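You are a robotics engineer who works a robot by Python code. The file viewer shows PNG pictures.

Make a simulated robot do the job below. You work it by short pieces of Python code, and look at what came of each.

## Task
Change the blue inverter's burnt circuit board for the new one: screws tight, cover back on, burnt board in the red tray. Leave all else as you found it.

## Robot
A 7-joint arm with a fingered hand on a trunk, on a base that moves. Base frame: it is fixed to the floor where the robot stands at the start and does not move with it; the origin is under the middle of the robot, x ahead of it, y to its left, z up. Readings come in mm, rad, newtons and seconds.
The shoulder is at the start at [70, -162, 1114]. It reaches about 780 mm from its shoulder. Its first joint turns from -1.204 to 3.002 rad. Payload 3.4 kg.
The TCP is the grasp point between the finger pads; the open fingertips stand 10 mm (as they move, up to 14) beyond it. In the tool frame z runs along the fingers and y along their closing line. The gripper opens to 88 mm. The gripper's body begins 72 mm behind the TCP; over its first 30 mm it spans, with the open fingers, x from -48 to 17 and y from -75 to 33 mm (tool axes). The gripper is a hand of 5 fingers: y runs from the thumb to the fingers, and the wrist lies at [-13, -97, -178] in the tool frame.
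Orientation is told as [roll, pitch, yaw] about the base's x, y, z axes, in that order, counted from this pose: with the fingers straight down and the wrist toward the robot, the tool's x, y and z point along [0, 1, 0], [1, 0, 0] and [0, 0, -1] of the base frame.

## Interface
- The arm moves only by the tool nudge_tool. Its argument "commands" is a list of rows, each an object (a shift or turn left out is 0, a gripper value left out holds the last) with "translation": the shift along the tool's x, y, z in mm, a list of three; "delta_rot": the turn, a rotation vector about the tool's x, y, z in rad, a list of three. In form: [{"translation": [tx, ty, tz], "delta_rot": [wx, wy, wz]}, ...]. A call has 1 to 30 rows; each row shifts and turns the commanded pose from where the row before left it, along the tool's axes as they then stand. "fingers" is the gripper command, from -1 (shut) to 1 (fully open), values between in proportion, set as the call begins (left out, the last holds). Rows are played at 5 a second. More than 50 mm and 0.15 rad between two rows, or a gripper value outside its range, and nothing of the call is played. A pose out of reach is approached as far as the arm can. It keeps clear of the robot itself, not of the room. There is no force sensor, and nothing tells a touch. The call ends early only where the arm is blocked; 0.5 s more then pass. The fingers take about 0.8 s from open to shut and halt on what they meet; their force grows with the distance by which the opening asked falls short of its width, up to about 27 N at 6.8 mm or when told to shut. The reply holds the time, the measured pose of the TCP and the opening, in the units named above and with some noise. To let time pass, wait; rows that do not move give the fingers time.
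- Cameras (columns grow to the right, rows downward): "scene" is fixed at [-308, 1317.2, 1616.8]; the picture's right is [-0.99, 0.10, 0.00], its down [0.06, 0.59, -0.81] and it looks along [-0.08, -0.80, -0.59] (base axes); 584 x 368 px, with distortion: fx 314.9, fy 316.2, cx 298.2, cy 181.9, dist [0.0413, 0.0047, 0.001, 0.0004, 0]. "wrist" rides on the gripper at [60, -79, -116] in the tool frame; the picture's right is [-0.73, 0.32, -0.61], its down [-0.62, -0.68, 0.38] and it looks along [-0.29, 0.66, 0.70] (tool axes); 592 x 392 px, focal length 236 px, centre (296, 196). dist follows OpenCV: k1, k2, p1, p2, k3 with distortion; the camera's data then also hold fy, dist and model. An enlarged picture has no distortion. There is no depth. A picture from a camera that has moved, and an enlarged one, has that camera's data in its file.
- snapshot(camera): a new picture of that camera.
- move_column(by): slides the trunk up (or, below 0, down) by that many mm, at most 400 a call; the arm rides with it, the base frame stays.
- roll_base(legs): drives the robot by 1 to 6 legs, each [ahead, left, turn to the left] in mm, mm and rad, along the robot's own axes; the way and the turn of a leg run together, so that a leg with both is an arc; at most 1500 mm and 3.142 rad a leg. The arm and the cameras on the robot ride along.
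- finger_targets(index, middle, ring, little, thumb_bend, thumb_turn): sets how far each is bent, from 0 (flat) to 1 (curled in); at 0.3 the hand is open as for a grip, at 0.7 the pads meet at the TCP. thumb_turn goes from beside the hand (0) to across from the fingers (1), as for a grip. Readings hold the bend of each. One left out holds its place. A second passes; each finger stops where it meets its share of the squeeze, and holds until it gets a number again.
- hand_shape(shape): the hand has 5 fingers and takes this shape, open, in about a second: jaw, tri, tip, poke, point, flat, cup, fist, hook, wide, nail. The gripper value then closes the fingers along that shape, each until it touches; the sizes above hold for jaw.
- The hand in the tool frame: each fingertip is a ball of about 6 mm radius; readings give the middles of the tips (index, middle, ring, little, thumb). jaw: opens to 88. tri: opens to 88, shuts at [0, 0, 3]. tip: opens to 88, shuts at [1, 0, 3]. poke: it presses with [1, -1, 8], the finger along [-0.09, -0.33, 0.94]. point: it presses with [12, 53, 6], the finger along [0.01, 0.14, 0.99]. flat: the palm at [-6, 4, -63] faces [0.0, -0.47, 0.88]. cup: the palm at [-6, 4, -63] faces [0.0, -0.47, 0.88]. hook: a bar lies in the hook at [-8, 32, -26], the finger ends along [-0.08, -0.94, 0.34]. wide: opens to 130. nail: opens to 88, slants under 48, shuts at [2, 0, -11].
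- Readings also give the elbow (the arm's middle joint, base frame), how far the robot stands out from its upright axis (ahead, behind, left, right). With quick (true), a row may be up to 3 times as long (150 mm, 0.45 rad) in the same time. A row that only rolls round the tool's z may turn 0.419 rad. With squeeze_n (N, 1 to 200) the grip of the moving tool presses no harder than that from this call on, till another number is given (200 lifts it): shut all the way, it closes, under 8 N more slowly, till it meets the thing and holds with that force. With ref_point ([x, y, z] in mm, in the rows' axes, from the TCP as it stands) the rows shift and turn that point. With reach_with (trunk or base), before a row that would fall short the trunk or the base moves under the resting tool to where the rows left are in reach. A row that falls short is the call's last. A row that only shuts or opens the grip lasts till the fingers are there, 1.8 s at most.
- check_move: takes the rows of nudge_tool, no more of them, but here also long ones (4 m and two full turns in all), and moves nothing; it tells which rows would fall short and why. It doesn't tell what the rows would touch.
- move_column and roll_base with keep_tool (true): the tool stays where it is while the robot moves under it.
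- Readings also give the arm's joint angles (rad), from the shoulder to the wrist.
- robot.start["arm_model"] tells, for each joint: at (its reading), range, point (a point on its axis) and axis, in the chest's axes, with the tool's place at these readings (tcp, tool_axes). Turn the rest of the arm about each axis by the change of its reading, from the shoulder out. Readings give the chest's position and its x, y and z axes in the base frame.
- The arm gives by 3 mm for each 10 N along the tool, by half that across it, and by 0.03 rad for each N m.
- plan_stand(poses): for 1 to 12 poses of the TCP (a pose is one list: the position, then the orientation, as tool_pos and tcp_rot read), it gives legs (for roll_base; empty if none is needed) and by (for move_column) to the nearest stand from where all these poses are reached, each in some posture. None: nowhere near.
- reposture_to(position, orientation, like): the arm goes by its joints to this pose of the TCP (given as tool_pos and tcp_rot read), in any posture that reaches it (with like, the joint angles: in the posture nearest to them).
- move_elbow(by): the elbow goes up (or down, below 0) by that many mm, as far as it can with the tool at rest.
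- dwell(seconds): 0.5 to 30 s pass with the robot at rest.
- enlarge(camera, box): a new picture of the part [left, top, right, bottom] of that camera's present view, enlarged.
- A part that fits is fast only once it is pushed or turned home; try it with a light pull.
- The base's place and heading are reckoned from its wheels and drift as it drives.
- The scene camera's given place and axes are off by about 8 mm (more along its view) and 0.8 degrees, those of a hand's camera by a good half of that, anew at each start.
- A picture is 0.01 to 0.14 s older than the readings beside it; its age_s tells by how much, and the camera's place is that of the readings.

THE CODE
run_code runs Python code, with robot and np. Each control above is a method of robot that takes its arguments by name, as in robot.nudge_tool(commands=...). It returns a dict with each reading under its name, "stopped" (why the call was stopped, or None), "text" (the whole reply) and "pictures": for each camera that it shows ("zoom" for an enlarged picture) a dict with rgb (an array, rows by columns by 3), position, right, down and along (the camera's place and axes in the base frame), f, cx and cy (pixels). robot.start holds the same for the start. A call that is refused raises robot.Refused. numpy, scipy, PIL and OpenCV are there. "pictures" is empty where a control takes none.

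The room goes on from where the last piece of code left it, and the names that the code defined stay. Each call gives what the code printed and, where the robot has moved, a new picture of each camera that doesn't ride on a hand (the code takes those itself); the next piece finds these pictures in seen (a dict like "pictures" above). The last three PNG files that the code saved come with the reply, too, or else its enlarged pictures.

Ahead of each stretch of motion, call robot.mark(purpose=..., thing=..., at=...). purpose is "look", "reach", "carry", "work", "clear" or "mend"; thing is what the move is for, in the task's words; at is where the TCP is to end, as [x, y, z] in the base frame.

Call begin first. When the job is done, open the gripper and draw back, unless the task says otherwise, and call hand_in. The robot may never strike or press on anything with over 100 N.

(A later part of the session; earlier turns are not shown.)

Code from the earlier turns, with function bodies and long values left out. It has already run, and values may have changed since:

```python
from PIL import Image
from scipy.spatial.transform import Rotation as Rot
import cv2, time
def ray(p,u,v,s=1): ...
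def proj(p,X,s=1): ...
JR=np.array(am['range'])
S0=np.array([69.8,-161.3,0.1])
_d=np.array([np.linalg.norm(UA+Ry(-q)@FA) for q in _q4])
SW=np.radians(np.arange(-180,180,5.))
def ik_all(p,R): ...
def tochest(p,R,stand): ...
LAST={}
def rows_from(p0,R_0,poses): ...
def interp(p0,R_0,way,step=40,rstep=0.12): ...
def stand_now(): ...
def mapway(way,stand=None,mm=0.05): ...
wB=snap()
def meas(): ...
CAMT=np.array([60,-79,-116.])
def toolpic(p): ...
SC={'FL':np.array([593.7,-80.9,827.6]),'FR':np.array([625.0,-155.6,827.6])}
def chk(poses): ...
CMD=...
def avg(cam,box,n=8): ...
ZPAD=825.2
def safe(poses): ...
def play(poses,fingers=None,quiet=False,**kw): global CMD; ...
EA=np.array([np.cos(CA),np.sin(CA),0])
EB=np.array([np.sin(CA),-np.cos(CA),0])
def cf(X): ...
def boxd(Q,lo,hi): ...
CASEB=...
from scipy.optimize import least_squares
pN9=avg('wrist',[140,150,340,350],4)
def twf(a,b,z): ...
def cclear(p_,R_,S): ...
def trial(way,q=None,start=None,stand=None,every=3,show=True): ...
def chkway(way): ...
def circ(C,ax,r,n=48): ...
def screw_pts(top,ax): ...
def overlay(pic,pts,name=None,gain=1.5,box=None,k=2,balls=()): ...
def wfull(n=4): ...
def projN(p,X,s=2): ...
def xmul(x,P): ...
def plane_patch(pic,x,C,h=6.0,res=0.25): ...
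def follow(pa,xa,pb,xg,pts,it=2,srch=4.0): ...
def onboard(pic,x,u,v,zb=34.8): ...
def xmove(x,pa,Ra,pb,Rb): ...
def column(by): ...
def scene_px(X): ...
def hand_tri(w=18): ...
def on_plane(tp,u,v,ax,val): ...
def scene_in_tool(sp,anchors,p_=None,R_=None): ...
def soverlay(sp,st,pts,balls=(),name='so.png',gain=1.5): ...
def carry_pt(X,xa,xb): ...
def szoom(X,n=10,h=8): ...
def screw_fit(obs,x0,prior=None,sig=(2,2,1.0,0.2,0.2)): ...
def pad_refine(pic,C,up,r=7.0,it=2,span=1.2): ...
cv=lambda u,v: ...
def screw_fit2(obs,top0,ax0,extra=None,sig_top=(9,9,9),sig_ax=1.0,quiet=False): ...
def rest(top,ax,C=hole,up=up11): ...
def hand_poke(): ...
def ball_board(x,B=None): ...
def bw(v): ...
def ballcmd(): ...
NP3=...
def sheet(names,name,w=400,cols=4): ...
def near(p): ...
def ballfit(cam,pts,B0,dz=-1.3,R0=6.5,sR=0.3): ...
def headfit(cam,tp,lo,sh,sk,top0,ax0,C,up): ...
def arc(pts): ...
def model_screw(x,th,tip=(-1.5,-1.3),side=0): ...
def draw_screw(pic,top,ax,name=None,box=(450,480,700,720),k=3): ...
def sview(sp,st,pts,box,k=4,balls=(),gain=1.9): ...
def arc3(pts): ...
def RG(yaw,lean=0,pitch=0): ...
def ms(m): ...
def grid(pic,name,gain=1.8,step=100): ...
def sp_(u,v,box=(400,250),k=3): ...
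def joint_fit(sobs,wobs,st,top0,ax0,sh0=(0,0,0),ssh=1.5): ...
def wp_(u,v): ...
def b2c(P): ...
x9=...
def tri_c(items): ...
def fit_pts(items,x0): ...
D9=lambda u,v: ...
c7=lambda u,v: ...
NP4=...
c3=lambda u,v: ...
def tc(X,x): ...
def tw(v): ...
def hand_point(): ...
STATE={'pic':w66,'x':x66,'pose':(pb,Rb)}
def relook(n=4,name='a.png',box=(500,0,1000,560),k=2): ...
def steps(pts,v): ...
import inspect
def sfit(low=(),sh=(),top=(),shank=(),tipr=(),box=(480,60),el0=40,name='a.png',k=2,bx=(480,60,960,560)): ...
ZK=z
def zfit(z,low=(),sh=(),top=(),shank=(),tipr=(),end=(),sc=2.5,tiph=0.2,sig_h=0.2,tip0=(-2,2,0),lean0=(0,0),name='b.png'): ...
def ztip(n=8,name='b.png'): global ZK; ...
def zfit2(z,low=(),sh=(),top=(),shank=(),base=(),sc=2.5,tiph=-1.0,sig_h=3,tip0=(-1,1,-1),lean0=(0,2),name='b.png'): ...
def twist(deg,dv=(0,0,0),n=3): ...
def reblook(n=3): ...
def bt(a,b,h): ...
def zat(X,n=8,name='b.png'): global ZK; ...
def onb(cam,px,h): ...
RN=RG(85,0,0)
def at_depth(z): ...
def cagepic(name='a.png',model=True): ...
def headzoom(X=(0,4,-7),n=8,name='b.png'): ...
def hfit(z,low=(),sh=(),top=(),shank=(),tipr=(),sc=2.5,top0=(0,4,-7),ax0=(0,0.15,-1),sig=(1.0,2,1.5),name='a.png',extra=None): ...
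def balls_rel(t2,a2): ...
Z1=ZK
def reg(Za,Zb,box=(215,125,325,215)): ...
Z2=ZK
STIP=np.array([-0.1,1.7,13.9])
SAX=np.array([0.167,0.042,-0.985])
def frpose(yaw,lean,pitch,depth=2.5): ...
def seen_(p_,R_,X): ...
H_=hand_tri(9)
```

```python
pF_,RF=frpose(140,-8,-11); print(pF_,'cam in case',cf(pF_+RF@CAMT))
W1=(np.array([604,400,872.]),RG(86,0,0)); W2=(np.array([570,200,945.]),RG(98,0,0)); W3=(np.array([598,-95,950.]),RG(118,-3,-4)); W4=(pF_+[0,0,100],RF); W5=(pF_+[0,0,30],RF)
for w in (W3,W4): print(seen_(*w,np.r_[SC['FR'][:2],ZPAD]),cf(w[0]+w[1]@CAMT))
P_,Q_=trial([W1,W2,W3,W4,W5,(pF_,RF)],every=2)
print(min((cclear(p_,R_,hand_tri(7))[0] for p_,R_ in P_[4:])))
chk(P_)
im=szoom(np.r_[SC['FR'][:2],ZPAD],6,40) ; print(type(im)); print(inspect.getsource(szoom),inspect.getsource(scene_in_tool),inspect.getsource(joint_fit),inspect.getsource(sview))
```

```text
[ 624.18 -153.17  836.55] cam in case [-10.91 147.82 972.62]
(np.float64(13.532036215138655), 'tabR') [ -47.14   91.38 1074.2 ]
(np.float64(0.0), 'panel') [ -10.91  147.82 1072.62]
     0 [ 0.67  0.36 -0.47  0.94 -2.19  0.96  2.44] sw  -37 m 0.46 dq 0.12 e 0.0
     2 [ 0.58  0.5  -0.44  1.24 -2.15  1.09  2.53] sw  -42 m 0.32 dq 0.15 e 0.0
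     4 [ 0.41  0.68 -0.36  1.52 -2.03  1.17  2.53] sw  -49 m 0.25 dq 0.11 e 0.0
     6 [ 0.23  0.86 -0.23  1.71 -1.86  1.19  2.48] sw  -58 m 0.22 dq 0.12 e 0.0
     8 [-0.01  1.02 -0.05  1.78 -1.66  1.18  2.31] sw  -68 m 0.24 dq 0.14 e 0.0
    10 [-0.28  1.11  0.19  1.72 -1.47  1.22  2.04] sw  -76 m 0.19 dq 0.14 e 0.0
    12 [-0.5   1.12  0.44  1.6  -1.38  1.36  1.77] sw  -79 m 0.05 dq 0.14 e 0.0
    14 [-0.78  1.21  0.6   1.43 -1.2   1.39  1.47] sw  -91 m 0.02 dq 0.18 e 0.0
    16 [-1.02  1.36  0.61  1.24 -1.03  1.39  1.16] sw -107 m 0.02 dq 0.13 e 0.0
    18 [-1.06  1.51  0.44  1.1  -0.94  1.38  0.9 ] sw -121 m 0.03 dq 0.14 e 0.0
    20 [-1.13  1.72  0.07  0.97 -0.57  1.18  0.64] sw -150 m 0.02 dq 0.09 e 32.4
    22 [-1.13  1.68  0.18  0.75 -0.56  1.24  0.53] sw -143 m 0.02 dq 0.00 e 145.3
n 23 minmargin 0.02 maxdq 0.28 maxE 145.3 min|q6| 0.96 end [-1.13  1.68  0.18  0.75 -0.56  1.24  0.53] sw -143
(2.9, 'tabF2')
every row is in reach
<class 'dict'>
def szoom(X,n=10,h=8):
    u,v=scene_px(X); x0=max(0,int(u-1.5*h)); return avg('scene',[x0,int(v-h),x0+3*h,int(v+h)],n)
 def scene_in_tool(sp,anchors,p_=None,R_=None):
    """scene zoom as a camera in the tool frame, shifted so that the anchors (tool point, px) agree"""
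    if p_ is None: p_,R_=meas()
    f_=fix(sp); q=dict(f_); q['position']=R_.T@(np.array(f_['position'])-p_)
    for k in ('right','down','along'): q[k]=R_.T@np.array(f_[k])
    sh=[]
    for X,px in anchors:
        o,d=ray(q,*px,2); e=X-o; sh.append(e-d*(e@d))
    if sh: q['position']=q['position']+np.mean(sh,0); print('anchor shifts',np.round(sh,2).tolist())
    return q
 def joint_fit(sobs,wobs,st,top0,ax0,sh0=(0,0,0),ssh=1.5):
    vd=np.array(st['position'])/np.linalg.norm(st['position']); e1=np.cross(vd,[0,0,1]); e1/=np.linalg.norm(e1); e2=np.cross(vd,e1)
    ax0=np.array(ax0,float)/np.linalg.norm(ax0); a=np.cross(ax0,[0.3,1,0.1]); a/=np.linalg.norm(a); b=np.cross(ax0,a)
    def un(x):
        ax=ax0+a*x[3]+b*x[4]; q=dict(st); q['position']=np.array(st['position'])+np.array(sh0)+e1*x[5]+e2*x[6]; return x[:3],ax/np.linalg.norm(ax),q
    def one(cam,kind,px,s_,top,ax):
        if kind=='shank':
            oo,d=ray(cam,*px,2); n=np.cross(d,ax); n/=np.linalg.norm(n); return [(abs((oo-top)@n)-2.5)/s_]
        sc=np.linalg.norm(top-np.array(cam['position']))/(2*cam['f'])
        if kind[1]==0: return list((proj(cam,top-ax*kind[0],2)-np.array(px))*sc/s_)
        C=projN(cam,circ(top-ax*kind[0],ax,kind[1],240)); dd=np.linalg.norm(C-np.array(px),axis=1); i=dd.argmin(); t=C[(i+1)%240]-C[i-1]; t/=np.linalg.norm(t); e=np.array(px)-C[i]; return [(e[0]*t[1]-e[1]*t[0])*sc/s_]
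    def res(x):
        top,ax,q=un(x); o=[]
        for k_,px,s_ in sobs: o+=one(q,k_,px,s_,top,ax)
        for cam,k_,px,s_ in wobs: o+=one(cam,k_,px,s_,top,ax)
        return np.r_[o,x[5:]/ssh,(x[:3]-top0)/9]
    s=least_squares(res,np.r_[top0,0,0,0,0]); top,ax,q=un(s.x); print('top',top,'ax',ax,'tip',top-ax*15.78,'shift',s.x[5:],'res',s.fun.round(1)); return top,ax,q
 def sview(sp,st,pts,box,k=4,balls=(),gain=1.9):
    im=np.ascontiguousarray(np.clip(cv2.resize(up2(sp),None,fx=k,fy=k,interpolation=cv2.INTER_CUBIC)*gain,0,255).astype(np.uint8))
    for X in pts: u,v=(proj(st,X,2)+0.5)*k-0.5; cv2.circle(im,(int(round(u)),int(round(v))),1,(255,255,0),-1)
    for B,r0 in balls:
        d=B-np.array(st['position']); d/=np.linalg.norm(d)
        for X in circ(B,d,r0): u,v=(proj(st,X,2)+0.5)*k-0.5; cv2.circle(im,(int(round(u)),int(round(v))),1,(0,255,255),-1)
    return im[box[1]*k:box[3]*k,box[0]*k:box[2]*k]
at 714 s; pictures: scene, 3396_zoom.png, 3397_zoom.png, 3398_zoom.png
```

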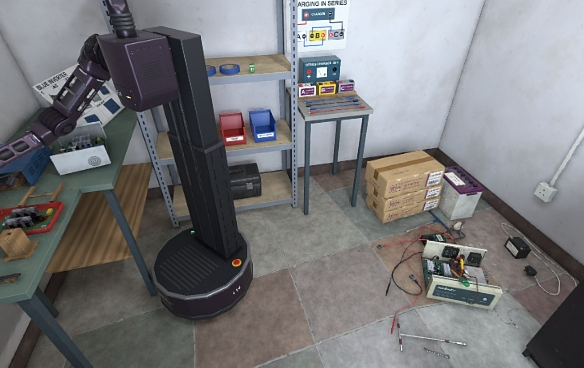

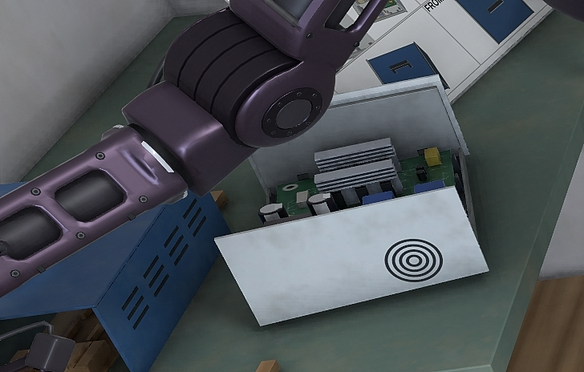

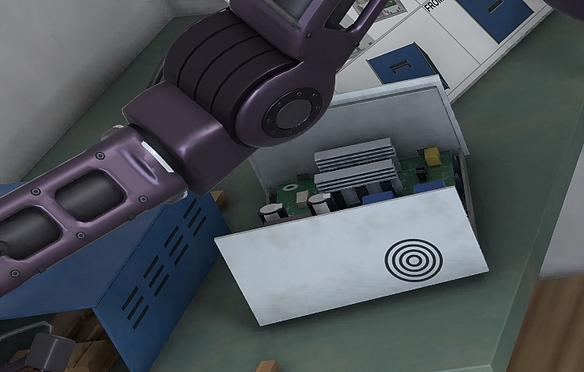

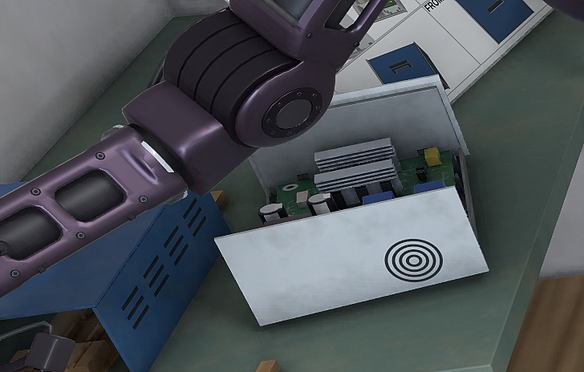

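```python
C0=CMD[0].copy()
ps=[(C0+[0,0,z_],RN) for z_ in (4,11,21,34)]
ps+=interp(*ps[-1],[(np.array([602,388,882.]),RG(86,0,0),30),(np.array([590,320,925.]),RG(90,0,0),38),W2,(np.array([590,-40,950.]),RG(113,-2,-3)),(np.array([596,-80,952.]),RG(117,-3,-4),22),(W3[0]+[0,0,3],W3[1],10)],step=42,rstep=0.1)
print(len(ps)); safe(ps); play(ps)
print(LAST['fingertips'],LAST['width'])
STATE['pic']=wfull(5); grid(STATE['pic'],'a.png',1.6); headzoom((0,3,-1)); print(reg(Z2,ZK))
```

```text
22
t 718.9 pos [599.6, -97.5, 949.7] err [ 1.6 -2.5 -3.3] [ 0.56 -0.7   0.62] w 4.4 q [-0.946, 1.262, 0.667, 1.314, -1.105, 1.407, 1.276] h 1286.1
[[6.7, 7.7, 3.0], [-6.8, 8.5, 3.0], [-21.2, -6.5, -49.4], [-31.0, -6.9, -53.9], [0.8, -7.5, 3.1]] 4.4
(0.47, array([-10.53,   9.41], dtype=float32))
at 719 s; pictures: scene, a.png, b.png
```

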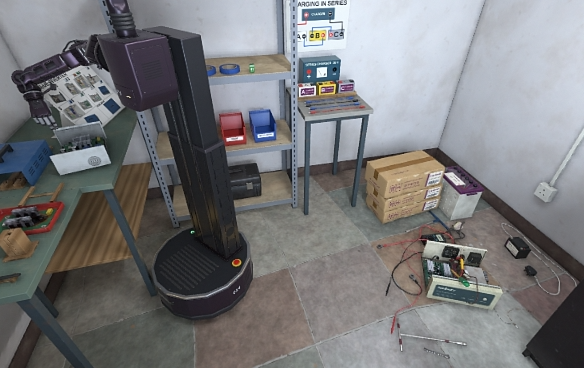

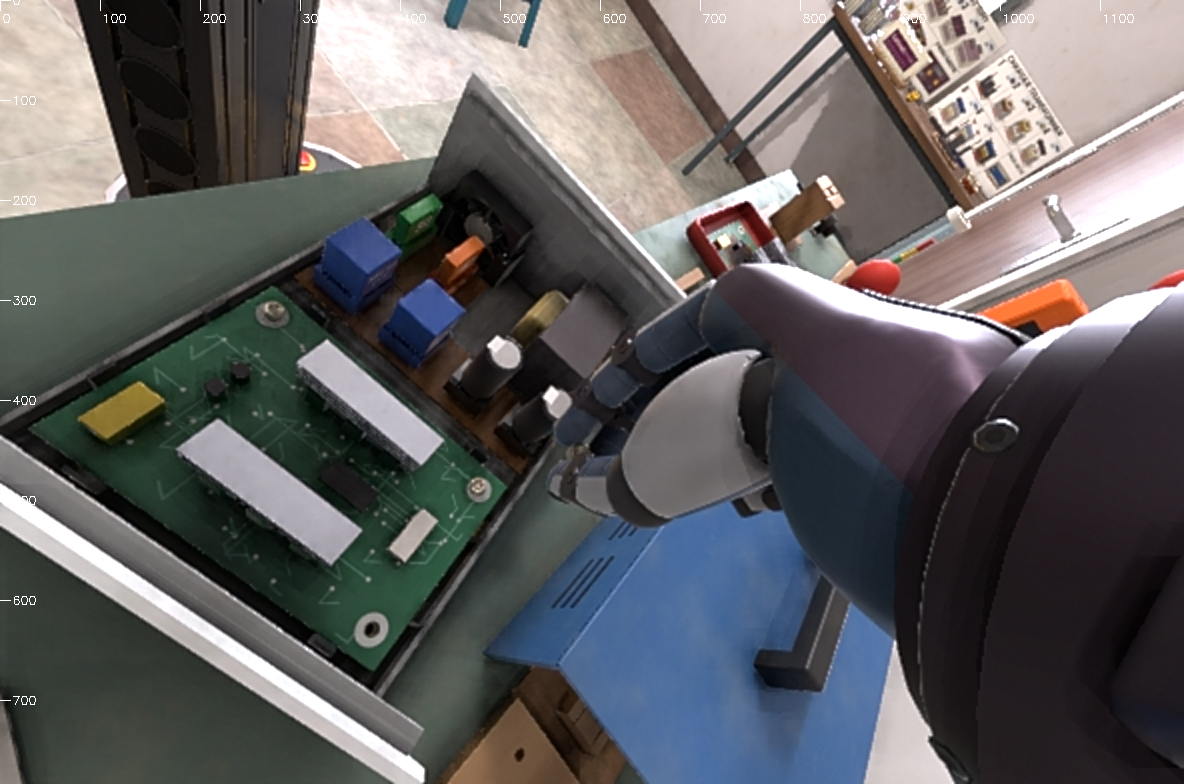

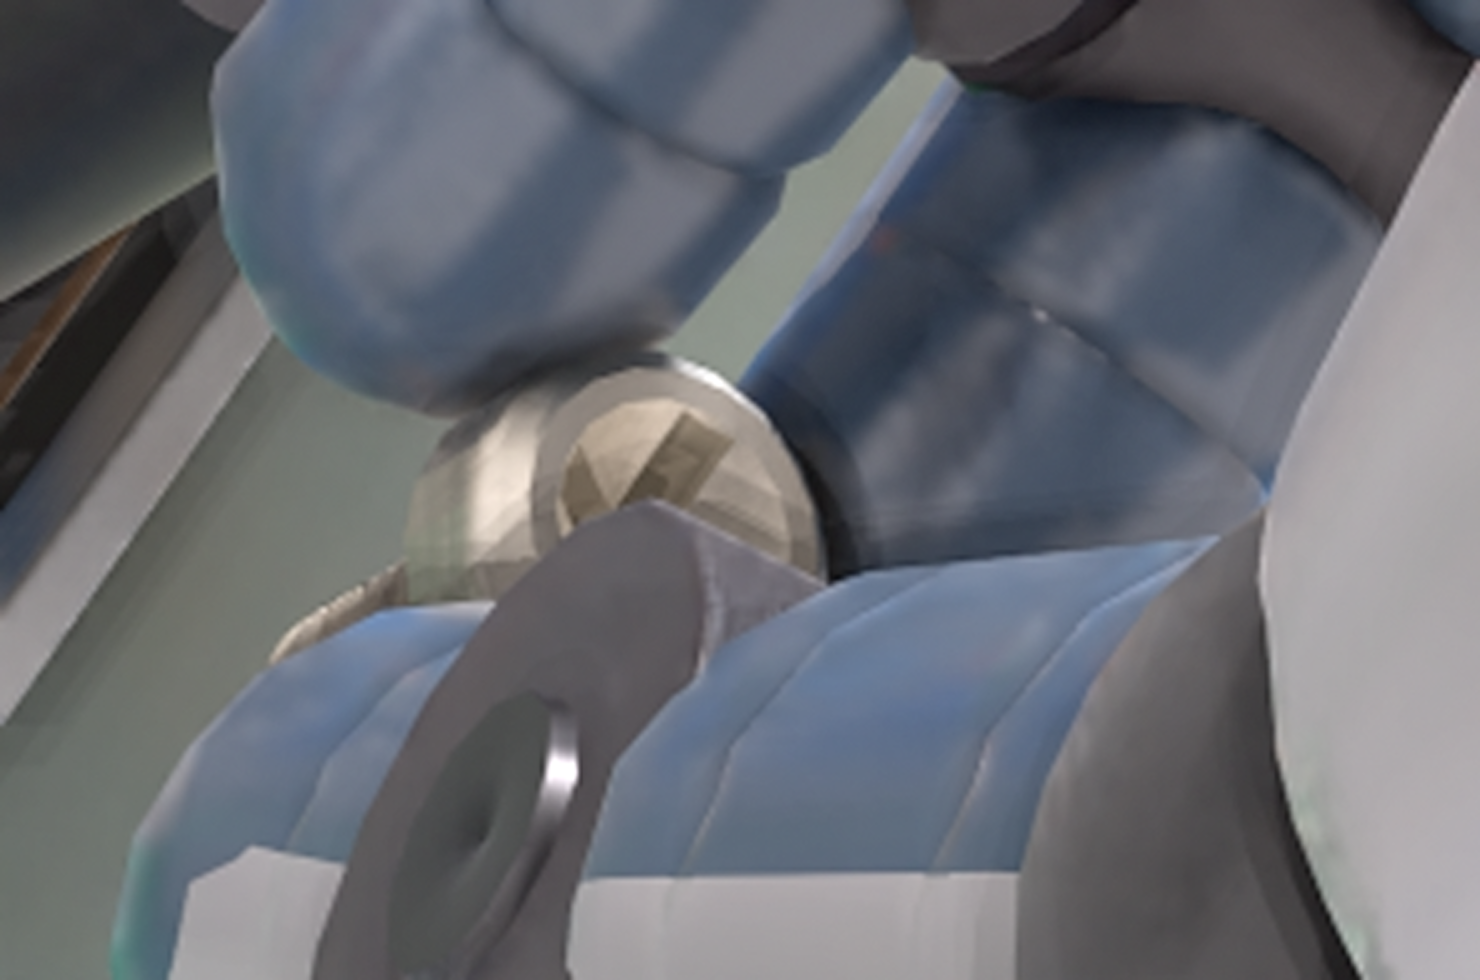

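```python
OB=dict(low=[(440,440),(415,480),(405,530),(408,585)],sh=[(500,405),(560,370),(630,352),(472,470),(466,530),(470,580),(700,360)],top=[(640,366),(585,382),(545,425),(532,480),(535,535),(700,378),(755,415),(795,470),(815,530),(818,570)],shank=[(300,622),(345,595),(395,566)],tipr=[(272,660),(282,637)])
for z0 in (-4,-2.5,-1,0.5,2):
    t2,a2=hfit(ZK,**OB,top0=(2,1,z0),ax0=(0.1,0,-1),sig=(9,9,0.03),name='a.png' if z0==-1 else None)
    print(z0,'balls',balls_rel(t2,a2))
pm,Rm=meas(); sp=szoom(pm+Rm@np.array([0,2,4]),12,8); grid(sp,'b.png',1.9)
```

```text
top [ 2.94 -0.64 -4.  ] axis [ 0.09 -0.06 -0.99] tip [ 1.47  0.25 11.69] res [ 0.4 -0.1  0.3  0.6  0.4  2.5  1.7  0.3 -0.2 -1.1 -0.2 -0.9 -1.2 -1.   0.4  0.8 -0.3  0.1  0.4  0.4  0.   0.5  0.3 -0.1  0.8 -0.4  0.1 -0.2  0.   0.   0.1]
tilt x 5.3 y -3.3
-4 balls [(-0.4, -3.3), (1.6, -4.6), (-4.5, -3.1)]
top [ 2.3   0.47 -2.5 ] axis [ 0.1  -0.06 -0.99] tip [ 0.78  1.48 13.17] res [ 0.2 -0.4 -0.1  0.   0.3  2.5  1.7  0.2 -0.4 -1.3 -0.1 -0.8 -1.2 -0.9  0.4  0.7 -0.2  0.   0.1 -0.2 -0.7  0.3  0.1 -0.2  0.3 -0.5  0.  -0.1 -0.   0.   0.1]
tilt x 5.5 y -3.7
-2.5 balls [(-0.9, -1.7), (0.5, -3.0), (-3.5, -1.4)]
top [ 1.65  1.58 -1.  ] axis [ 0.1  -0.07 -0.99] tip [ 0.11  2.65 14.67] res [-0.  -0.7 -0.6 -0.5  0.3  2.5  1.7  0.  -0.6 -1.6 -0.2 -0.7 -1.1 -0.8  0.4  0.5 -0.3 -0.1 -0.2 -0.8 -1.5  0.1 -0.1 -0.4 -0.2 -0.7 -0.   0.1 -0.1  0.   0.1]
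tilt x 5.6 y -3.9
-1 balls [(-1.3, -0.1), (-0.6, -1.5), (-2.4, 0.3)]
top [1.01 2.69 0.5 ] axis [ 0.1  -0.07 -0.99] tip [-0.56  3.81 16.16] res [-0.2 -1.  -1.  -1.1  0.2  2.4  1.7 -0.1 -0.8 -1.9 -0.2 -0.7 -1.  -0.8  0.3  0.3 -0.3 -0.3 -0.6 -1.4 -2.3 -0.1 -0.2 -0.6 -0.7 -0.9 -0.1  0.2 -0.1  0.   0.1]
tilt x 5.7 y -4.0
0.5 balls [(-1.5, 1.5), (-1.7, 0.1), (-1.4, 1.9)]
top [0.37 3.81 2.  ] axis [ 0.1  -0.07 -0.99] tip [-1.21  4.93 17.66] res [-0.4 -1.3 -1.4 -1.6  0.1  2.4  1.7 -0.3 -1.1 -2.2 -0.3 -0.6 -0.9 -0.8  0.2  0.1 -0.4 -0.6 -1.1 -2.1 -3.1 -0.2 -0.3 -0.7 -1.1 -1.1 -0.2  0.3 -0.2  0.   0.1]
tilt x 5.7 y -4.1
2 balls [(-1.6, 3.2), (-2.7, 1.8), (-0.3, 3.6)]
at 719 s; pictures: a.png, b.png
```

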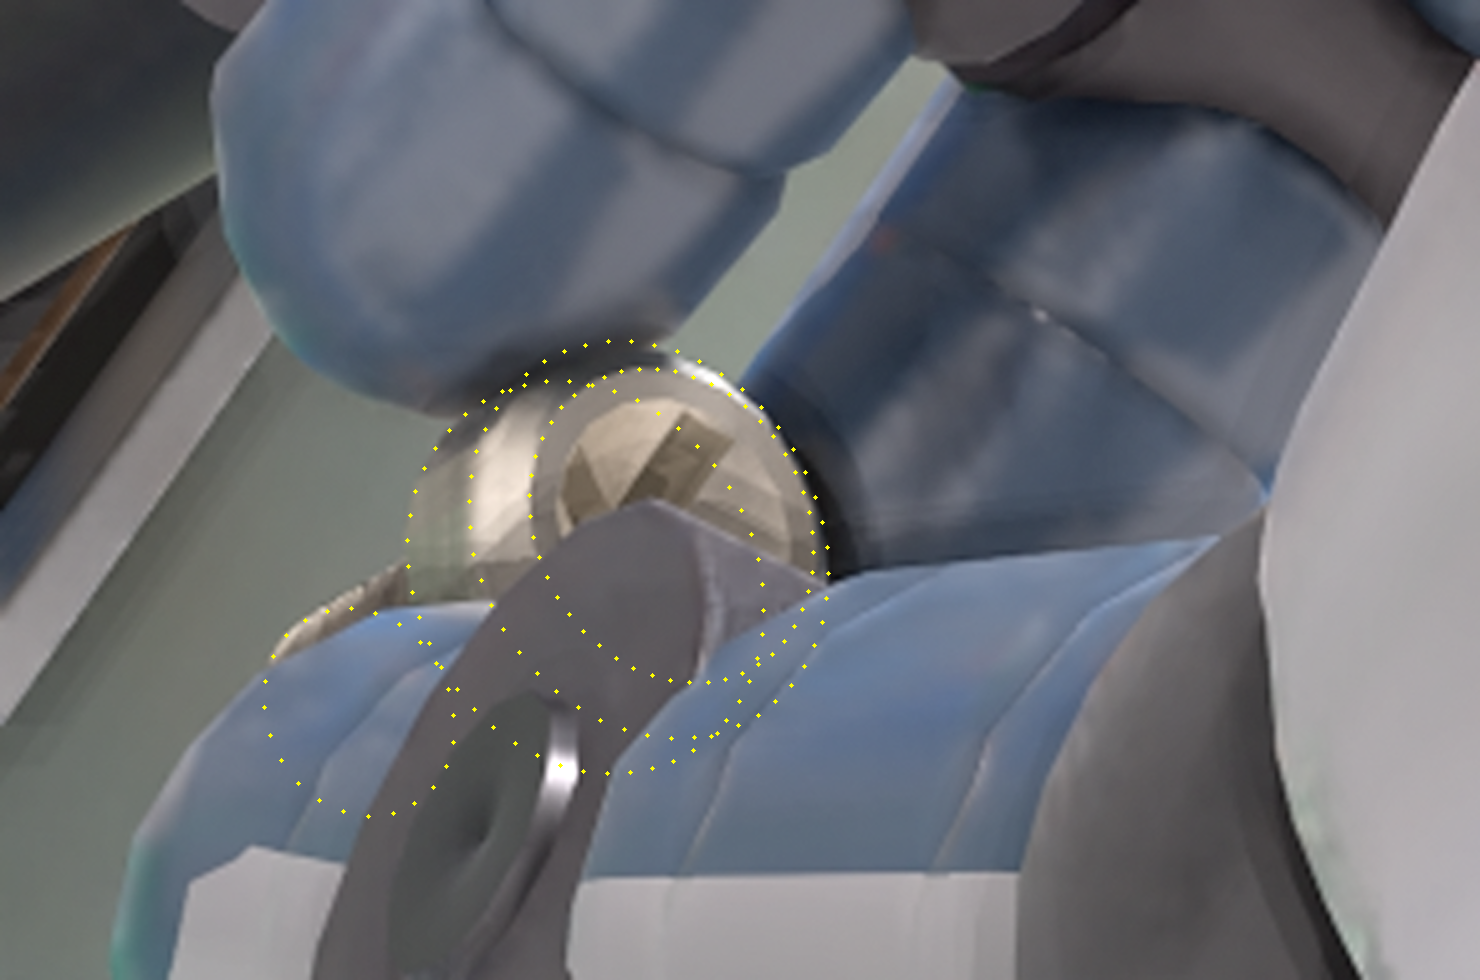

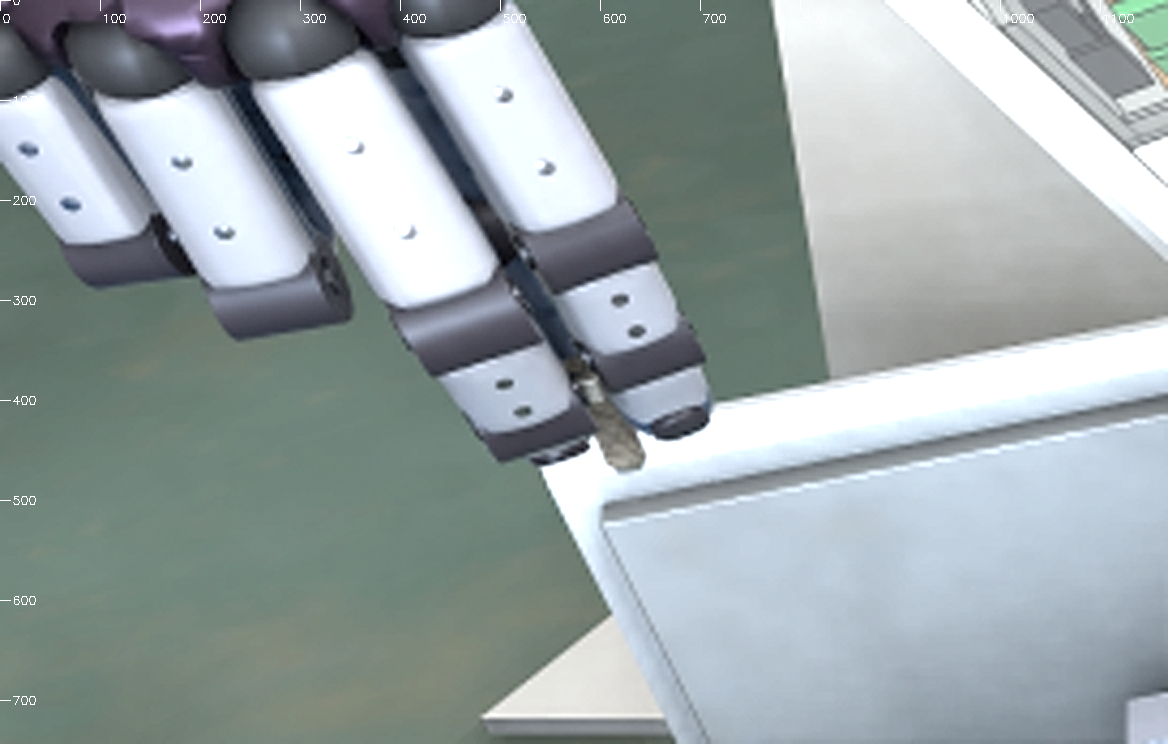

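```python
cam=toolpic(ZK); P=lambda q:((q[0]+0.5)/2.5*2-0.5,(q[1]+0.5)/2.5*2-0.5)
def ball_on_ray(pxs,R0):
    ds=np.array([ray(cam,*P(q),2)[1] for q in pxs]); o=np.array(cam['position'])
    s=least_squares(lambda B:np.linalg.norm(np.cross(B-o,ds),axis=1)-R0,[8,7.7,1.7]); d=(s.x-o)/np.linalg.norm(s.x-o); return s.x,d,s.fun
Bi,di,r_=ball_on_ray([(226,230),(250,295),(295,355),(350,393),(420,414)],5.65); print(Bi,di,r_)
rd=np.array([6.7,7.7,3.0])+[1.3,0,-1.3]; Bi=Bi+di*((rd-Bi)@di); print('index ball',Bi)
st_=scene_in_tool(sp,[(Bi,(662,382))],pm,Rm)
ims=[]
for z0 in (-2,0):
    t2,a2=hfit(ZK,**OB,top0=(2,1,z0),ax0=(0.1,0,-1),sig=(9,9,0.03),name=None)
    pts=np.vstack([circ(t2-a2*3.9,a2,4.52,24),circ(t2,a2,3.56,24),circ(t2-a2*15.1,a2,2.45,16),circ(t2-a2*15.78,a2,1.85,16)])
    ims.append(sview(sp,st_,pts,(520,320,730,490),4,[(Bi,5.65)],1.7))
Image.fromarray(np.hstack(ims)).save('a.png')
Image.fromarray(sview(sp,st_,[],(500,310,740,500),6,[],1.7)).save('b.png')
```

```text
[ 4.   16.23 13.88] [-0.3   0.58  0.76] [ 0.01 -0.02  0.01  0.01 -0.  ]
index ball [8.59 7.39 2.17]
anchor shifts [[0.3, -0.39, -0.76]]
top [ 2.08  0.84 -2.  ] axis [ 0.1  -0.07 -0.99] tip [ 0.55  1.87 13.67] res [ 0.1 -0.5 -0.3 -0.2  0.3  2.5  1.7  0.1 -0.5 -1.4 -0.2 -0.8 -1.1 -0.9  0.4  0.7 -0.2 -0.   0.  -0.4 -1.   0.2  0.  -0.3  0.1 -0.6  0.  -0.  -0.   0.   0.1]
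tilt x 5.6 y -3.8
top [ 1.23  2.32 -0.  ] axis [ 0.1  -0.07 -0.99] tip [-0.34  3.43 15.66] res [-0.1 -0.9 -0.9 -0.9  0.2  2.4  1.7 -0.1 -0.7 -1.8 -0.2 -0.7 -1.  -0.8  0.4  0.4 -0.3 -0.3 -0.5 -1.2 -2.  -0.  -0.2 -0.5 -0.5 -0.8 -0.1  0.1 -0.1  0.   0.1]
tilt x 5.7 y -4.0
at 719 s; pictures: a.png, b.png
```

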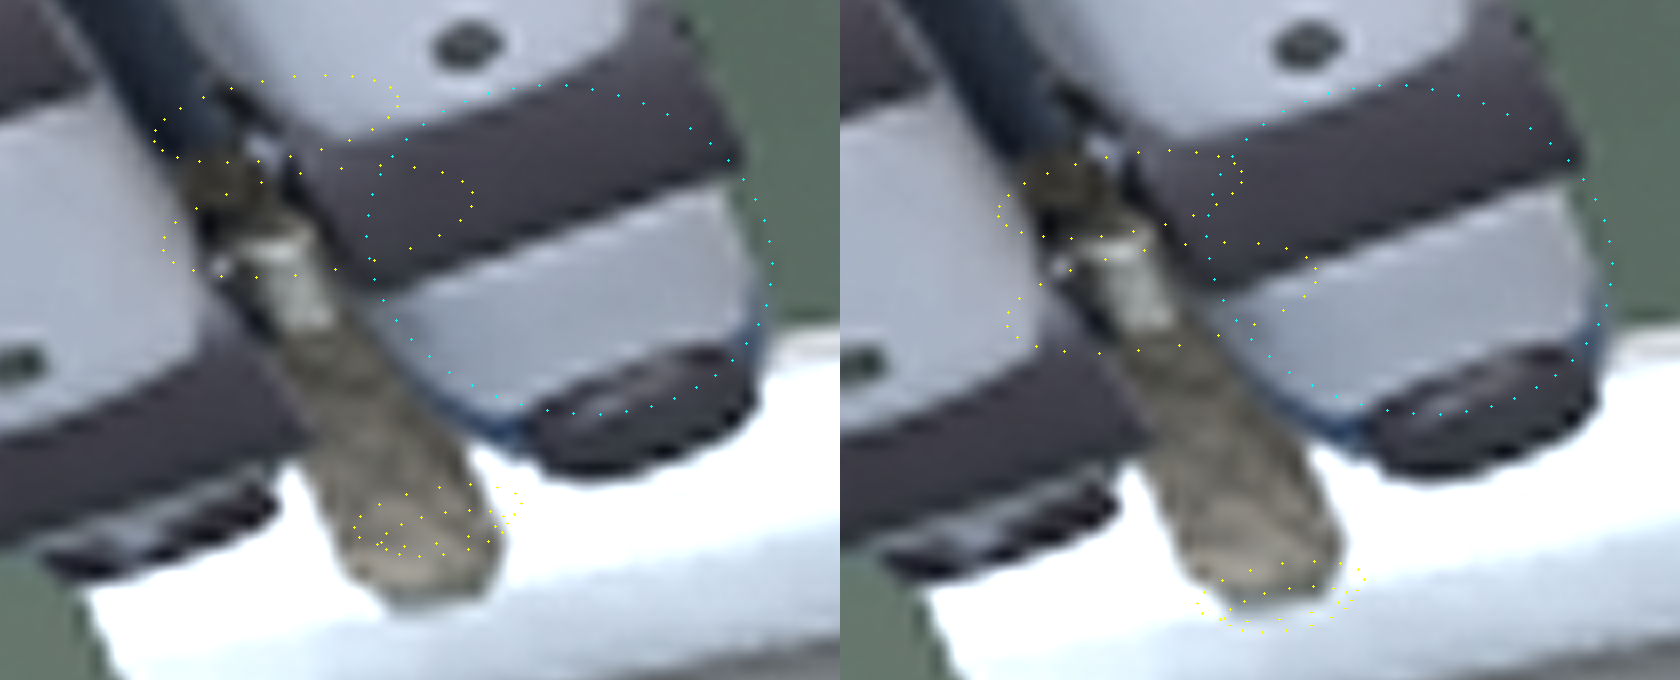

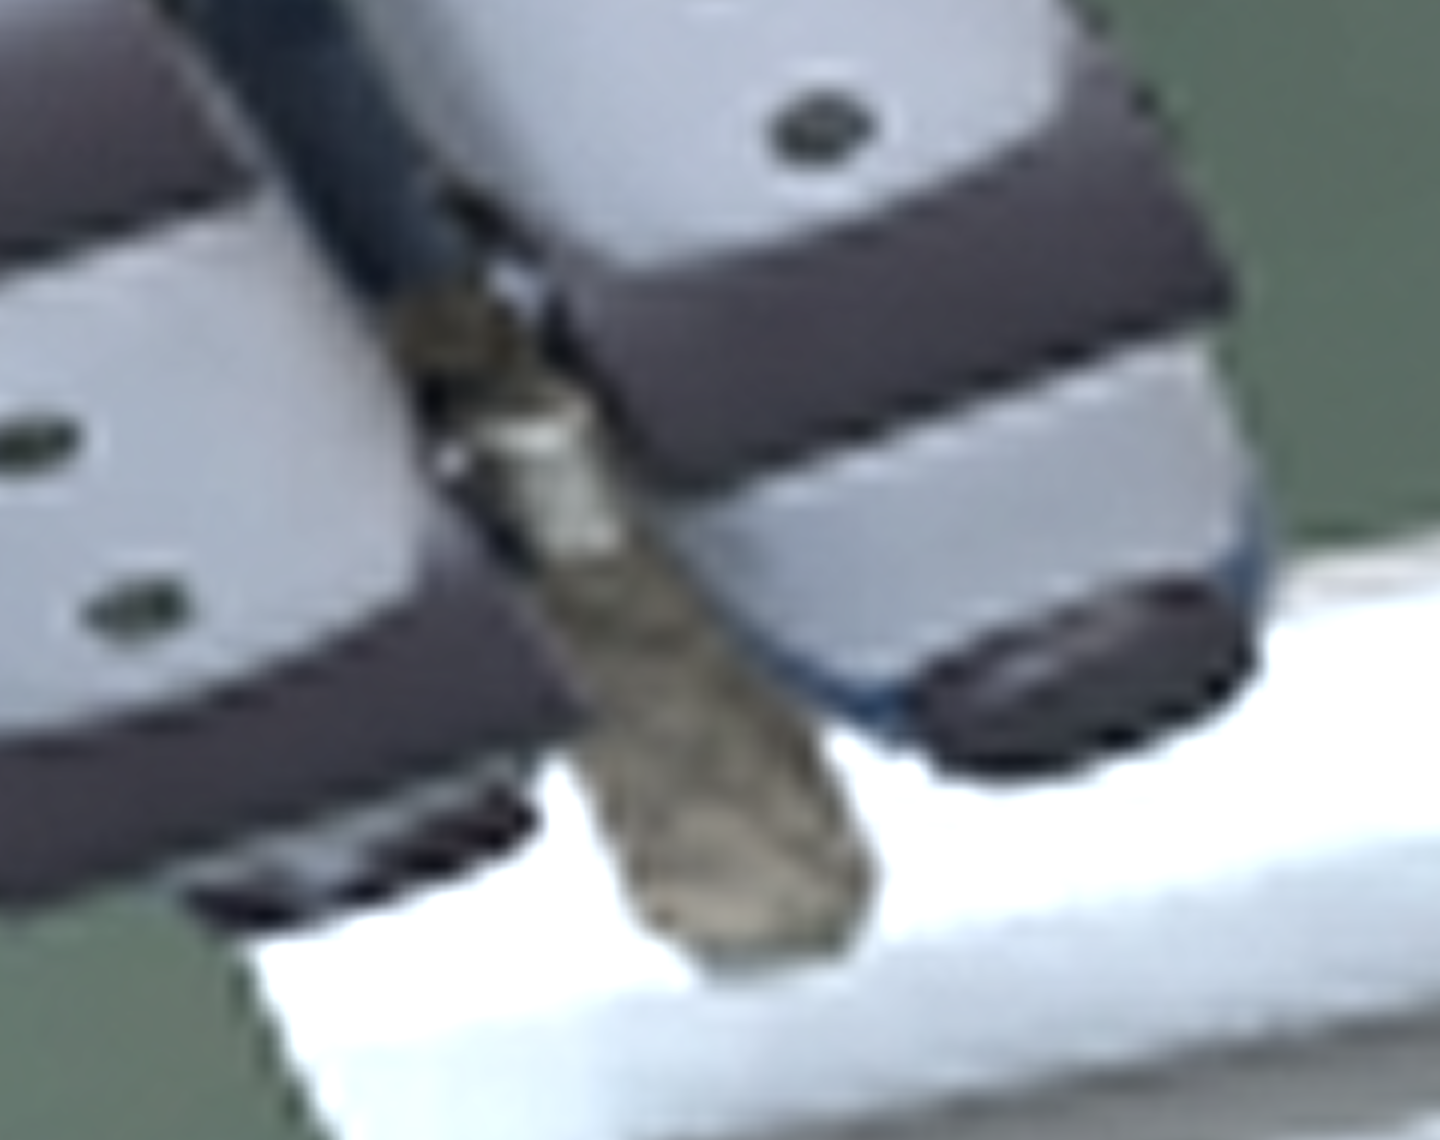

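```python
STIP=np.array([0.15,2.55,14.55]); SAX=np.array([0.099,-0.068,-0.993]); Z3=ZK
def c2b(a,b,h=0): return np.array([-a-68.5,40.75-b,34.8-h])
def xworld(pm,Rm):
    Rb=np.array([np.r_[-EA[:2],0],np.r_[-EB[:2],0],[0,0,-1.]]).T; o=np.r_[SC['FL'][:2],ZPAD]-Rb@c2b(0,0,0)
    return np.r_[Rm.T@(o-pm),Rot.from_matrix(Rm.T@Rb).as_rotvec()]
xg=xworld(pm,Rm); print(xg[:3],np.degrees(xg[3:]))
wA=wfull(8)
flat=[q for q in list(NP3)+list(NP4) if abs(q[2]-34.8)<1]
xA=follow(pN9,x9,wA,xg,flat,it=3,srch=6)
print('FR world',pm+Rm@xmul(xA,c2b(0,81.5)[None])[0],'FL',pm+Rm@xmul(xA,c2b(0,0)[None])[0])
boxes=[(10,140,130,220),(100,150,220,230),(60,200,180,280),(150,215,270,295),(130,265,250,345)]
ZA=[avg('wrist',list(b),5) for b in boxes]
def ortho(pics,x,rng=((-152,15),(-15,96)),res=0.125,h=0):
    A,B=np.meshgrid(np.arange(rng[0][0],rng[0][1],res),np.arange(rng[1][0],rng[1][1],res)); Pb=np.stack([-A-68.5,40.75-B,np.full_like(A,34.8-h)],-1).reshape(-1,3); X=xmul(x,Pb)
    out=np.zeros(A.shape+(3,),np.float32); best=np.full(A.shape,-1e9)
    for p in pics:
        uv=projN(toolpic(p),X,1).astype(np.float32); U=uv[:,0].reshape(A.shape); V=uv[:,1].reshape(A.shape); H_,W_=p['rgb'].shape[:2]
        m=np.minimum(np.minimum(U,W_-1-U),np.minimum(V,H_-1-V)); m=np.where(m>1,m+p['f'],-1e9)
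        im=cv2.remap(np.asarray(p['rgb'],np.float32),U,V,cv2.INTER_CUBIC); s=m>best; out[s]=im[s]; best[s]=m[s]
    return out
OA=ortho(ZA+[wA],xA); im=np.ascontiguousarray(np.clip(OA*2,0,255).astype(np.uint8))
for a,b in ((0,0),(0,81.5),(-137,0)):
    for r0 in (7,3.45): cv2.circle(im,(int(round((a+152)*8)),int(round((b+15)*8))),int(round(r0*8)),(255,255,0),1)
Image.fromarray(im).save('a.png')
```

```text
[67.22 -8.38 93.01] [-3.95 -1.91  5.99]
follow: n 8 rms 0.19 x [69.19 -8.85 92.82] [-3.95 -1.92  5.93]
FR world [ 621.96 -156.56  825.5 ] FL [590.56 -81.35 825.51]
at 719 s; pictures: a.png
```

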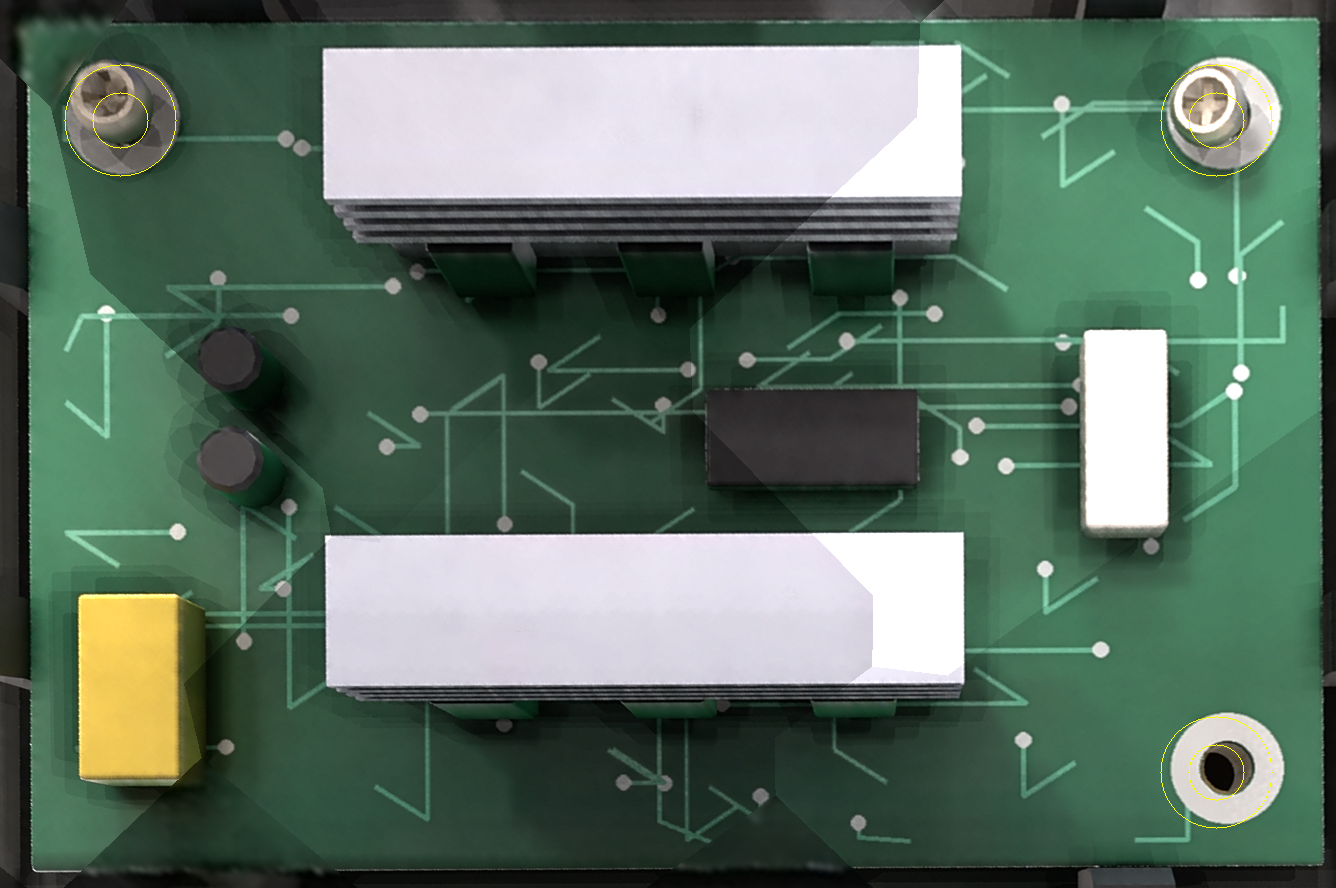

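```python
def o2b(u,w): return np.array([u/8-152,w/8-15])
g=cv2.GaussianBlur(OA[...,0],(0,0),1.0)
def circle_fit(u0,w0,r0,angs,img):
    pts=[]
    for t in np.radians(angs):
        rr=np.arange(r0*0.75,r0*1.3,0.25); pr=cv2.remap(img,(u0+rr*np.cos(t)).astype(np.float32)[None],(w0+rr*np.sin(t)).astype(np.float32)[None],cv2.INTER_LINEAR)[0]
        i=np.gradient(pr).argmin(); pts.append((u0+rr[i]*np.cos(t),w0+rr[i]*np.sin(t)))
    pts=np.array(pts); s=least_squares(lambda x:np.hypot(*(pts-x[:2]).T)-x[2],[u0,w0,r0],loss='soft_l1',f_scale=0.5); return s.x
pads={'FR':circle_fit(1227,768,57,range(0,360,10),g),'FL':circle_fit(1224,113,57,range(-90,130,10),g),'NL':circle_fit(121,120,57,range(-60,170,10),g)}
print(pads)
mod={'FL':(0,0),'FR':(0,81.7),'NL':(-137.45,0)}
camp=np.array(toolpic(wA)['position']); dirs={k:xmul(xA,c2b(*o2b(*v_[:2]))[None])[0]-camp for k,v_ in pads.items()}
def res(x): return np.r_[np.concatenate([np.cross(xmul(x,c2b(*mod[k])[None])[0]-camp,d/np.linalg.norm(d)) for k,d in dirs.items()])/0.1,(x[3:5]-xg[3:5])/0.003]
s=least_squares(res,xA); xA2=s.x; print(xA2[:3],np.degrees(xA2[3:]),s.fun.round(1))
FRB=c2b(0,81.7); print('FR world',pm+Rm@xmul(xA2,FRB[None])[0])
OA=ortho(ZA+[wA],xA2)
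dots=[(286,139),(302,148),(218,279),(106,314),(291,316),(392,286),(1061,104),(1198,280),(1237,276),(900,298),(934,313),(847,341),(747,360),(688,370),(658,315),(539,362),(420,414),(387,446),(663,405),(960,457),(976,426),(1006,466),(1068,406),(1063,342),(1241,373),(1234,391),(178,532),(1045,569),(1100,649),(1023,740),(1063,185),(1005,76),(107,436),(68,345),(1283,341),(1235,487),(1210,465),(167,288),(503,375),(1046,611),(1150,547)]
def a2a(u,w):
    X=xmul(xA,c2b(*o2b(u,w))[None])[0]; Rx=Rot.from_rotvec(xA2[3:]).as_matrix(); o=(camp-xA2[:3])@Rx; d=(X-camp)@Rx; return b2c(o+d*(34.8-o[2])/d[2])[:2]
MK=np.array([a2a(*q) for q in dots])
def bfit(pics,x0,pr,srch=3.0,hw=3.5,name=None):
    x=x0.copy()
    for it in range(2):
        O=ortho(pics,x); A_=cv2.GaussianBlur(OA.mean(2),(0,0),1); B_=cv2.GaussianBlur(O.mean(2),(0,0),1); ob=[]; h=int(hw*8); s_=int(srch*8)
        for a,b in MK:
            u,w=int(round((a+152)*8)),int(round((b+15)*8))
            if u-h-s_<0 or w-h-s_<0 or u+h+s_>=A_.shape[1] or w+h+s_>=A_.shape[0]: continue
            m=cv2.matchTemplate(B_[w-h-s_:w+h+s_+1,u-h-s_:u+h+s_+1],A_[w-h:w+h+1,u-h:u+h+1],cv2.TM_CCOEFF_NORMED); _,sc,_,(i,j)=cv2.minMaxLoc(m)
            if sc<0.8 or min(i,j)<1 or max(i,j)>m.shape[0]-2: continue
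            di=(m[j,i-1]-m[j,i+1])/(2*(m[j,i-1]-2*m[j,i]+m[j,i+1])); dj=(m[j-1,i]-m[j+1,i])/(2*(m[j-1,i]-2*m[j,i]+m[j+1,i]))
            a0,b0=o2b(u,w); d=xmul(x,c2b(a0+(i+di-s_)/8,b0+(j+dj-s_)/8)[None])[0]-camp; ob.append((c2b(a0,b0),d/np.linalg.norm(d)))
        Cs=np.array([o[0] for o in ob]); Ds=np.array([o[1] for o in ob])
        s=least_squares(lambda y:np.r_[np.cross(xmul(y,Cs)-camp,Ds).ravel()/0.08,(y[3:]-pr[3:])/0.003],x,loss='soft_l1'); x=s.x; srch=1.0
    print('n',len(ob),'rms %.2f mm'%(0.08*np.sqrt(np.mean(s.fun[:-3]**2)*1.5)),x[:3],np.degrees(x[3:]),'d rot',np.degrees(x[3:]-pr[3:]))
    if name:
        im=np.ascontiguousarray(np.clip(O*2,0,255).astype(np.uint8))
        for C in Cs: q=b2c(C); cv2.circle(im,(int((q[0]+152)*8),int((q[1]+15)*8)),16,(255,255,0),1)
        Image.fromarray(im).save(name)
    return x
POSEA=(pm,Rm)
for a in ((140,-8,-11),(138,-6,-11),(140,-6,-11),(139,-7,-10),(140,-7,-9.5)):
    p_,R_=frpose(*a,depth=3.0); print(a,'tilt %.1f'%np.degrees(np.arccos((R_@SAX)[2])),cclear(p_,R_,hand_tri(5))[:3],cclear(p_,R_,hand_tri(11))[:2]); mapway([(p_,R_)],(*stand_now()[:3],1275))
```

```text
{'FR': array([1226.86,  767.97,   55.86]), 'FL': array([1223.91,  112.88,   55.55]), 'NL': array([122.66, 117.64,  56.07])}
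[68.07 -8.59 92.31] [-3.95 -1.94  5.69] [ 0.2 -0.   0.1 -0.2  0.2 -0.1 -0.  -0.1  0.1 -0.  -0.1]
FR world [ 622.94 -155.62  825.95]
(140, -8, -11) tilt 7.4 [(1.8, 'tabF2'), (3.2, 'panel'), (8.3, 'tabR')] [(1.6, 'panel'), (3.2, 'tabF2')]
[ 625. -153.  837.] [  8.  11. 141.] ...b#######.................................
(138, -6, -11) tilt 7.0 [(1.7, 'tabF2'), (1.9, 'panel'), (7.6, 'tabR')] [(0.7, 'panel'), (3.0, 'tabF2')]
[ 625. -154.  837.] [  6.  11. 139.] ...bb#######................................
(140, -6, -11) tilt 7.0 [(2.1, 'tabF2'), (2.2, 'panel'), (7.9, 'tabR')] [(1.0, 'panel'), (3.5, 'tabF2')]
[ 625. -154.  837.] [  6.  11. 141.] ...bb#######................................
(139, -7, -10) tilt 6.1 [(1.6, 'panel'), (1.7, 'tabF2'), (7.9, 'tabR')] [(0.5, 'panel'), (3.0, 'tabF2')]
[ 625. -154.  837.] [  7.  10. 140.] ..bbb#####..................................
(140, -7, -9.5) tilt 5.6 [(1.3, 'panel'), (1.8, 'tabF2'), (8.0, 'tabR')] [(0.2, 'panel'), (3.2, 'tabF2')]
[ 625. -154.  837.] [  7.   9. 141.] ..bbb####...................................
at 719 s; pictures: none, as the robot has not moved
```

```python
SC['FR2']=np.array([623.2,-155.4,825.7])
RF=RG(140,-8,-11.5); pF_=SC['FR2']+[0,0,-2.8]-RF@STIP; print(pF_,cclear(pF_,RF,hand_tri(5))[:3])
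err=np.array([2.0,-2.5,-4.0])
ps=interp(*CMD,[(pF_-err+[-2,6,100],RG(134,-7,-9.5)),(pF_-err+[0,1,72],RF)],step=16,rstep=0.08)
chk(ps+interp(*ps[-1],[(pF_-err,RF)],step=15)); safe(ps); play(ps)
print(LAST['fingertips'],LAST['width'])
def frlook(name='a.png',n=3):
    global xB,POSEB,wB
    pm,Rm=meas(); wB=wfull(3); pr=xmove(xA2,*POSEA,pm,Rm); tp=toolpic(wB); pics=[wB]
    for a,b in ((-130,20),(-70,25),(-12,20),(-12,55)):
        c=proj(tp,xmul(pr,c2b(a,b)[None])[0],1); u0=int(np.clip(c[0]-54,0,592-108)); w0=int(np.clip(c[1]-36,0,392-72)); pics.append(avg('wrist',[u0,w0,u0+108,w0+72],n))
    xB=bfit(pics,pr,pr,srch=4,name=name); POSEB=(pm,Rm)
    T=tc(STIP,xB)-[0,81.7,0]; print('tip vs hole (a,b,h)',T,'hole world',pm+Rm@xmul(xB,FRB[None])[0]); return T
T=frlook(); STATE['pic']=wB; headzoom((0,3,-1)); print(reg(Z3,ZK,(215,145,325,200)))
```

```text
[ 624.31 -153.47  837.5 ] [(2.4, 'tabF2'), (3.7, 'panel'), (8.0, 'tabR')]
would fall short: row 6, 7, 8, 9, 10, 11 (row 6: joint 1 at its end (1 is at the shoulder); short by 11.0 mm and 0.035 rad; another posture of the arm reaches the last pose; with reach_with the robot looks for a place from which the rows are in reach)
Traceback (most recent call last):
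  File "code438", line 5, in <module>
    chk(ps+interp(*ps[-1],[(pF_-err,RF)],step=15)); safe(ps); play(ps)
                                                    ~~~~^^^^
  File "code87", line 17, in safe
    if 'every row' not in t: raise RuntimeError(t)
                             ^^^^^^^^^^^^^^^^^^^^^
RuntimeError: would fall short: row 6 (row 6: joint 1 at its end (1 is at the shoulder); short by 11.0 mm and 0.035 rad; another posture of the arm reaches the last pose; with reach_with the robot looks for a place from which the rows are in reach)
at 719 s; pictures: scene
```

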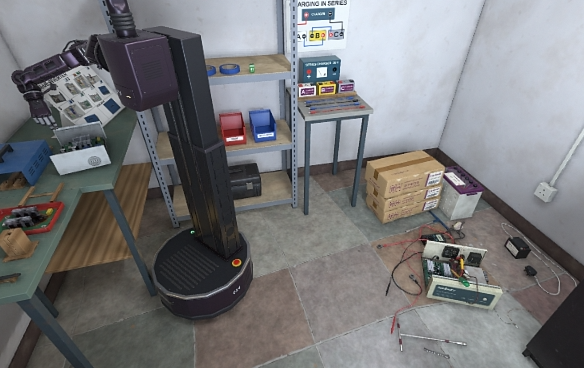

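```python
def ck(ps): return robot.check_move(commands=rows_from(*CMD,ps))['text'].split('\n')[0][:170]
for a in ((140,-8,-11.5),(140,-8,-11),(138,-8,-12),(137,-7,-13),(136,-7,-14)):
    R_=RG(*a); p_=SC['FR2']+[0,0,-2.8]-R_@STIP
    print(a,'tilt %.1f'%np.degrees(np.arccos((R_@SAX)[2])),cclear(p_,R_,hand_tri(5))[:2],cclear(p_,R_,hand_tri(11))[:1])
    for hz in (112,72):
        mapway([(p_-err+[0,0,hz],R_)])
        print('   ',hz,ck(interp(*CMD,[(p_-err+[0,1,hz],R_),(p_-err,R_)],step=20,rstep=0.08)))
```

```text
(140, -8, -11.5) tilt 7.8 [(2.4, 'tabF2'), (3.7, 'panel')] [(1.9, 'panel')]
[ 622. -151.  954.] [  8.  11. 141.] bbbb#######.................................
    112 would fall short: row 5, 9, 10, 11, 12 (row 5: joint 1, 6 at its end (1 is at the shoulder); short by 11.0 mm and 0.07 rad; another posture of the arm reaches the last po
[ 622. -151.  914.] [  8.  11. 141.] .........###................................
    72 every row is in reach
(140, -8, -11) tilt 7.4 [(2.3, 'tabF2'), (3.2, 'panel')] [(1.6, 'panel')]
[ 622. -151.  954.] [  8.  11. 141.] bbbb######..................................
    112 would fall short: row 5, 8, 9, 10, 11, 12 (row 5: joint 1, 6 at its end (1 is at the shoulder); short by 11.0 mm and 0.07 rad; another posture of the arm reaches the last
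[ 622. -151.  914.] [  8.  11. 141.] ........###.................................
    72 every row is in reach
(138, -8, -12) tilt 8.3 [(2.0, 'tabF2'), (3.7, 'panel')] [(1.8, 'panel')]
[ 622. -151.  953.] [  8.  12. 139.] bbbb#######.................................
    112 would fall short: row 5, 8, 9, 10, 11 (row 5: joint 1, 6 at its end (1 is at the shoulder); short by 13.0 mm and 0.07 rad; another posture of the arm reaches the last pos
[ 622. -151.  913.] [  8.  12. 139.] .........###................................
    72 every row is in reach
(137, -7, -13) tilt 9.1 [(2.1, 'tabF2'), (4.0, 'panel')] [(2.0, 'panel')]
[ 622. -151.  954.] [  7.  13. 138.] bbbb########................................
    112 would fall short: row 8, 9, 10, 11 (row 8: joint 1 at its end (1 is at the shoulder); short by 16.0 mm and 0.0 rad; another posture of the arm reaches the last pose; with
[ 622. -151.  914.] [  7.  13. 138.] .........####...............................
    72 every row is in reach
(136, -7, -14) tilt 10.1 [(2.0, 'tabF2'), (4.4, 'panel')] [(2.4, 'panel')]
[ 622. -151.  954.] [  7.  14. 137.] bbbb#########...............................
    112 would fall short: row 8, 9, 10, 11 (row 8: joint 1 at its end (1 is at the shoulder); short by 12.0 mm and 0.0 rad; another posture of the arm reaches the last pose; with
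[ 622. -151.  914.] [  7.  14. 137.] ....#####.###...............................
    72 every row is in reach
at 719 s; pictures: scene
```

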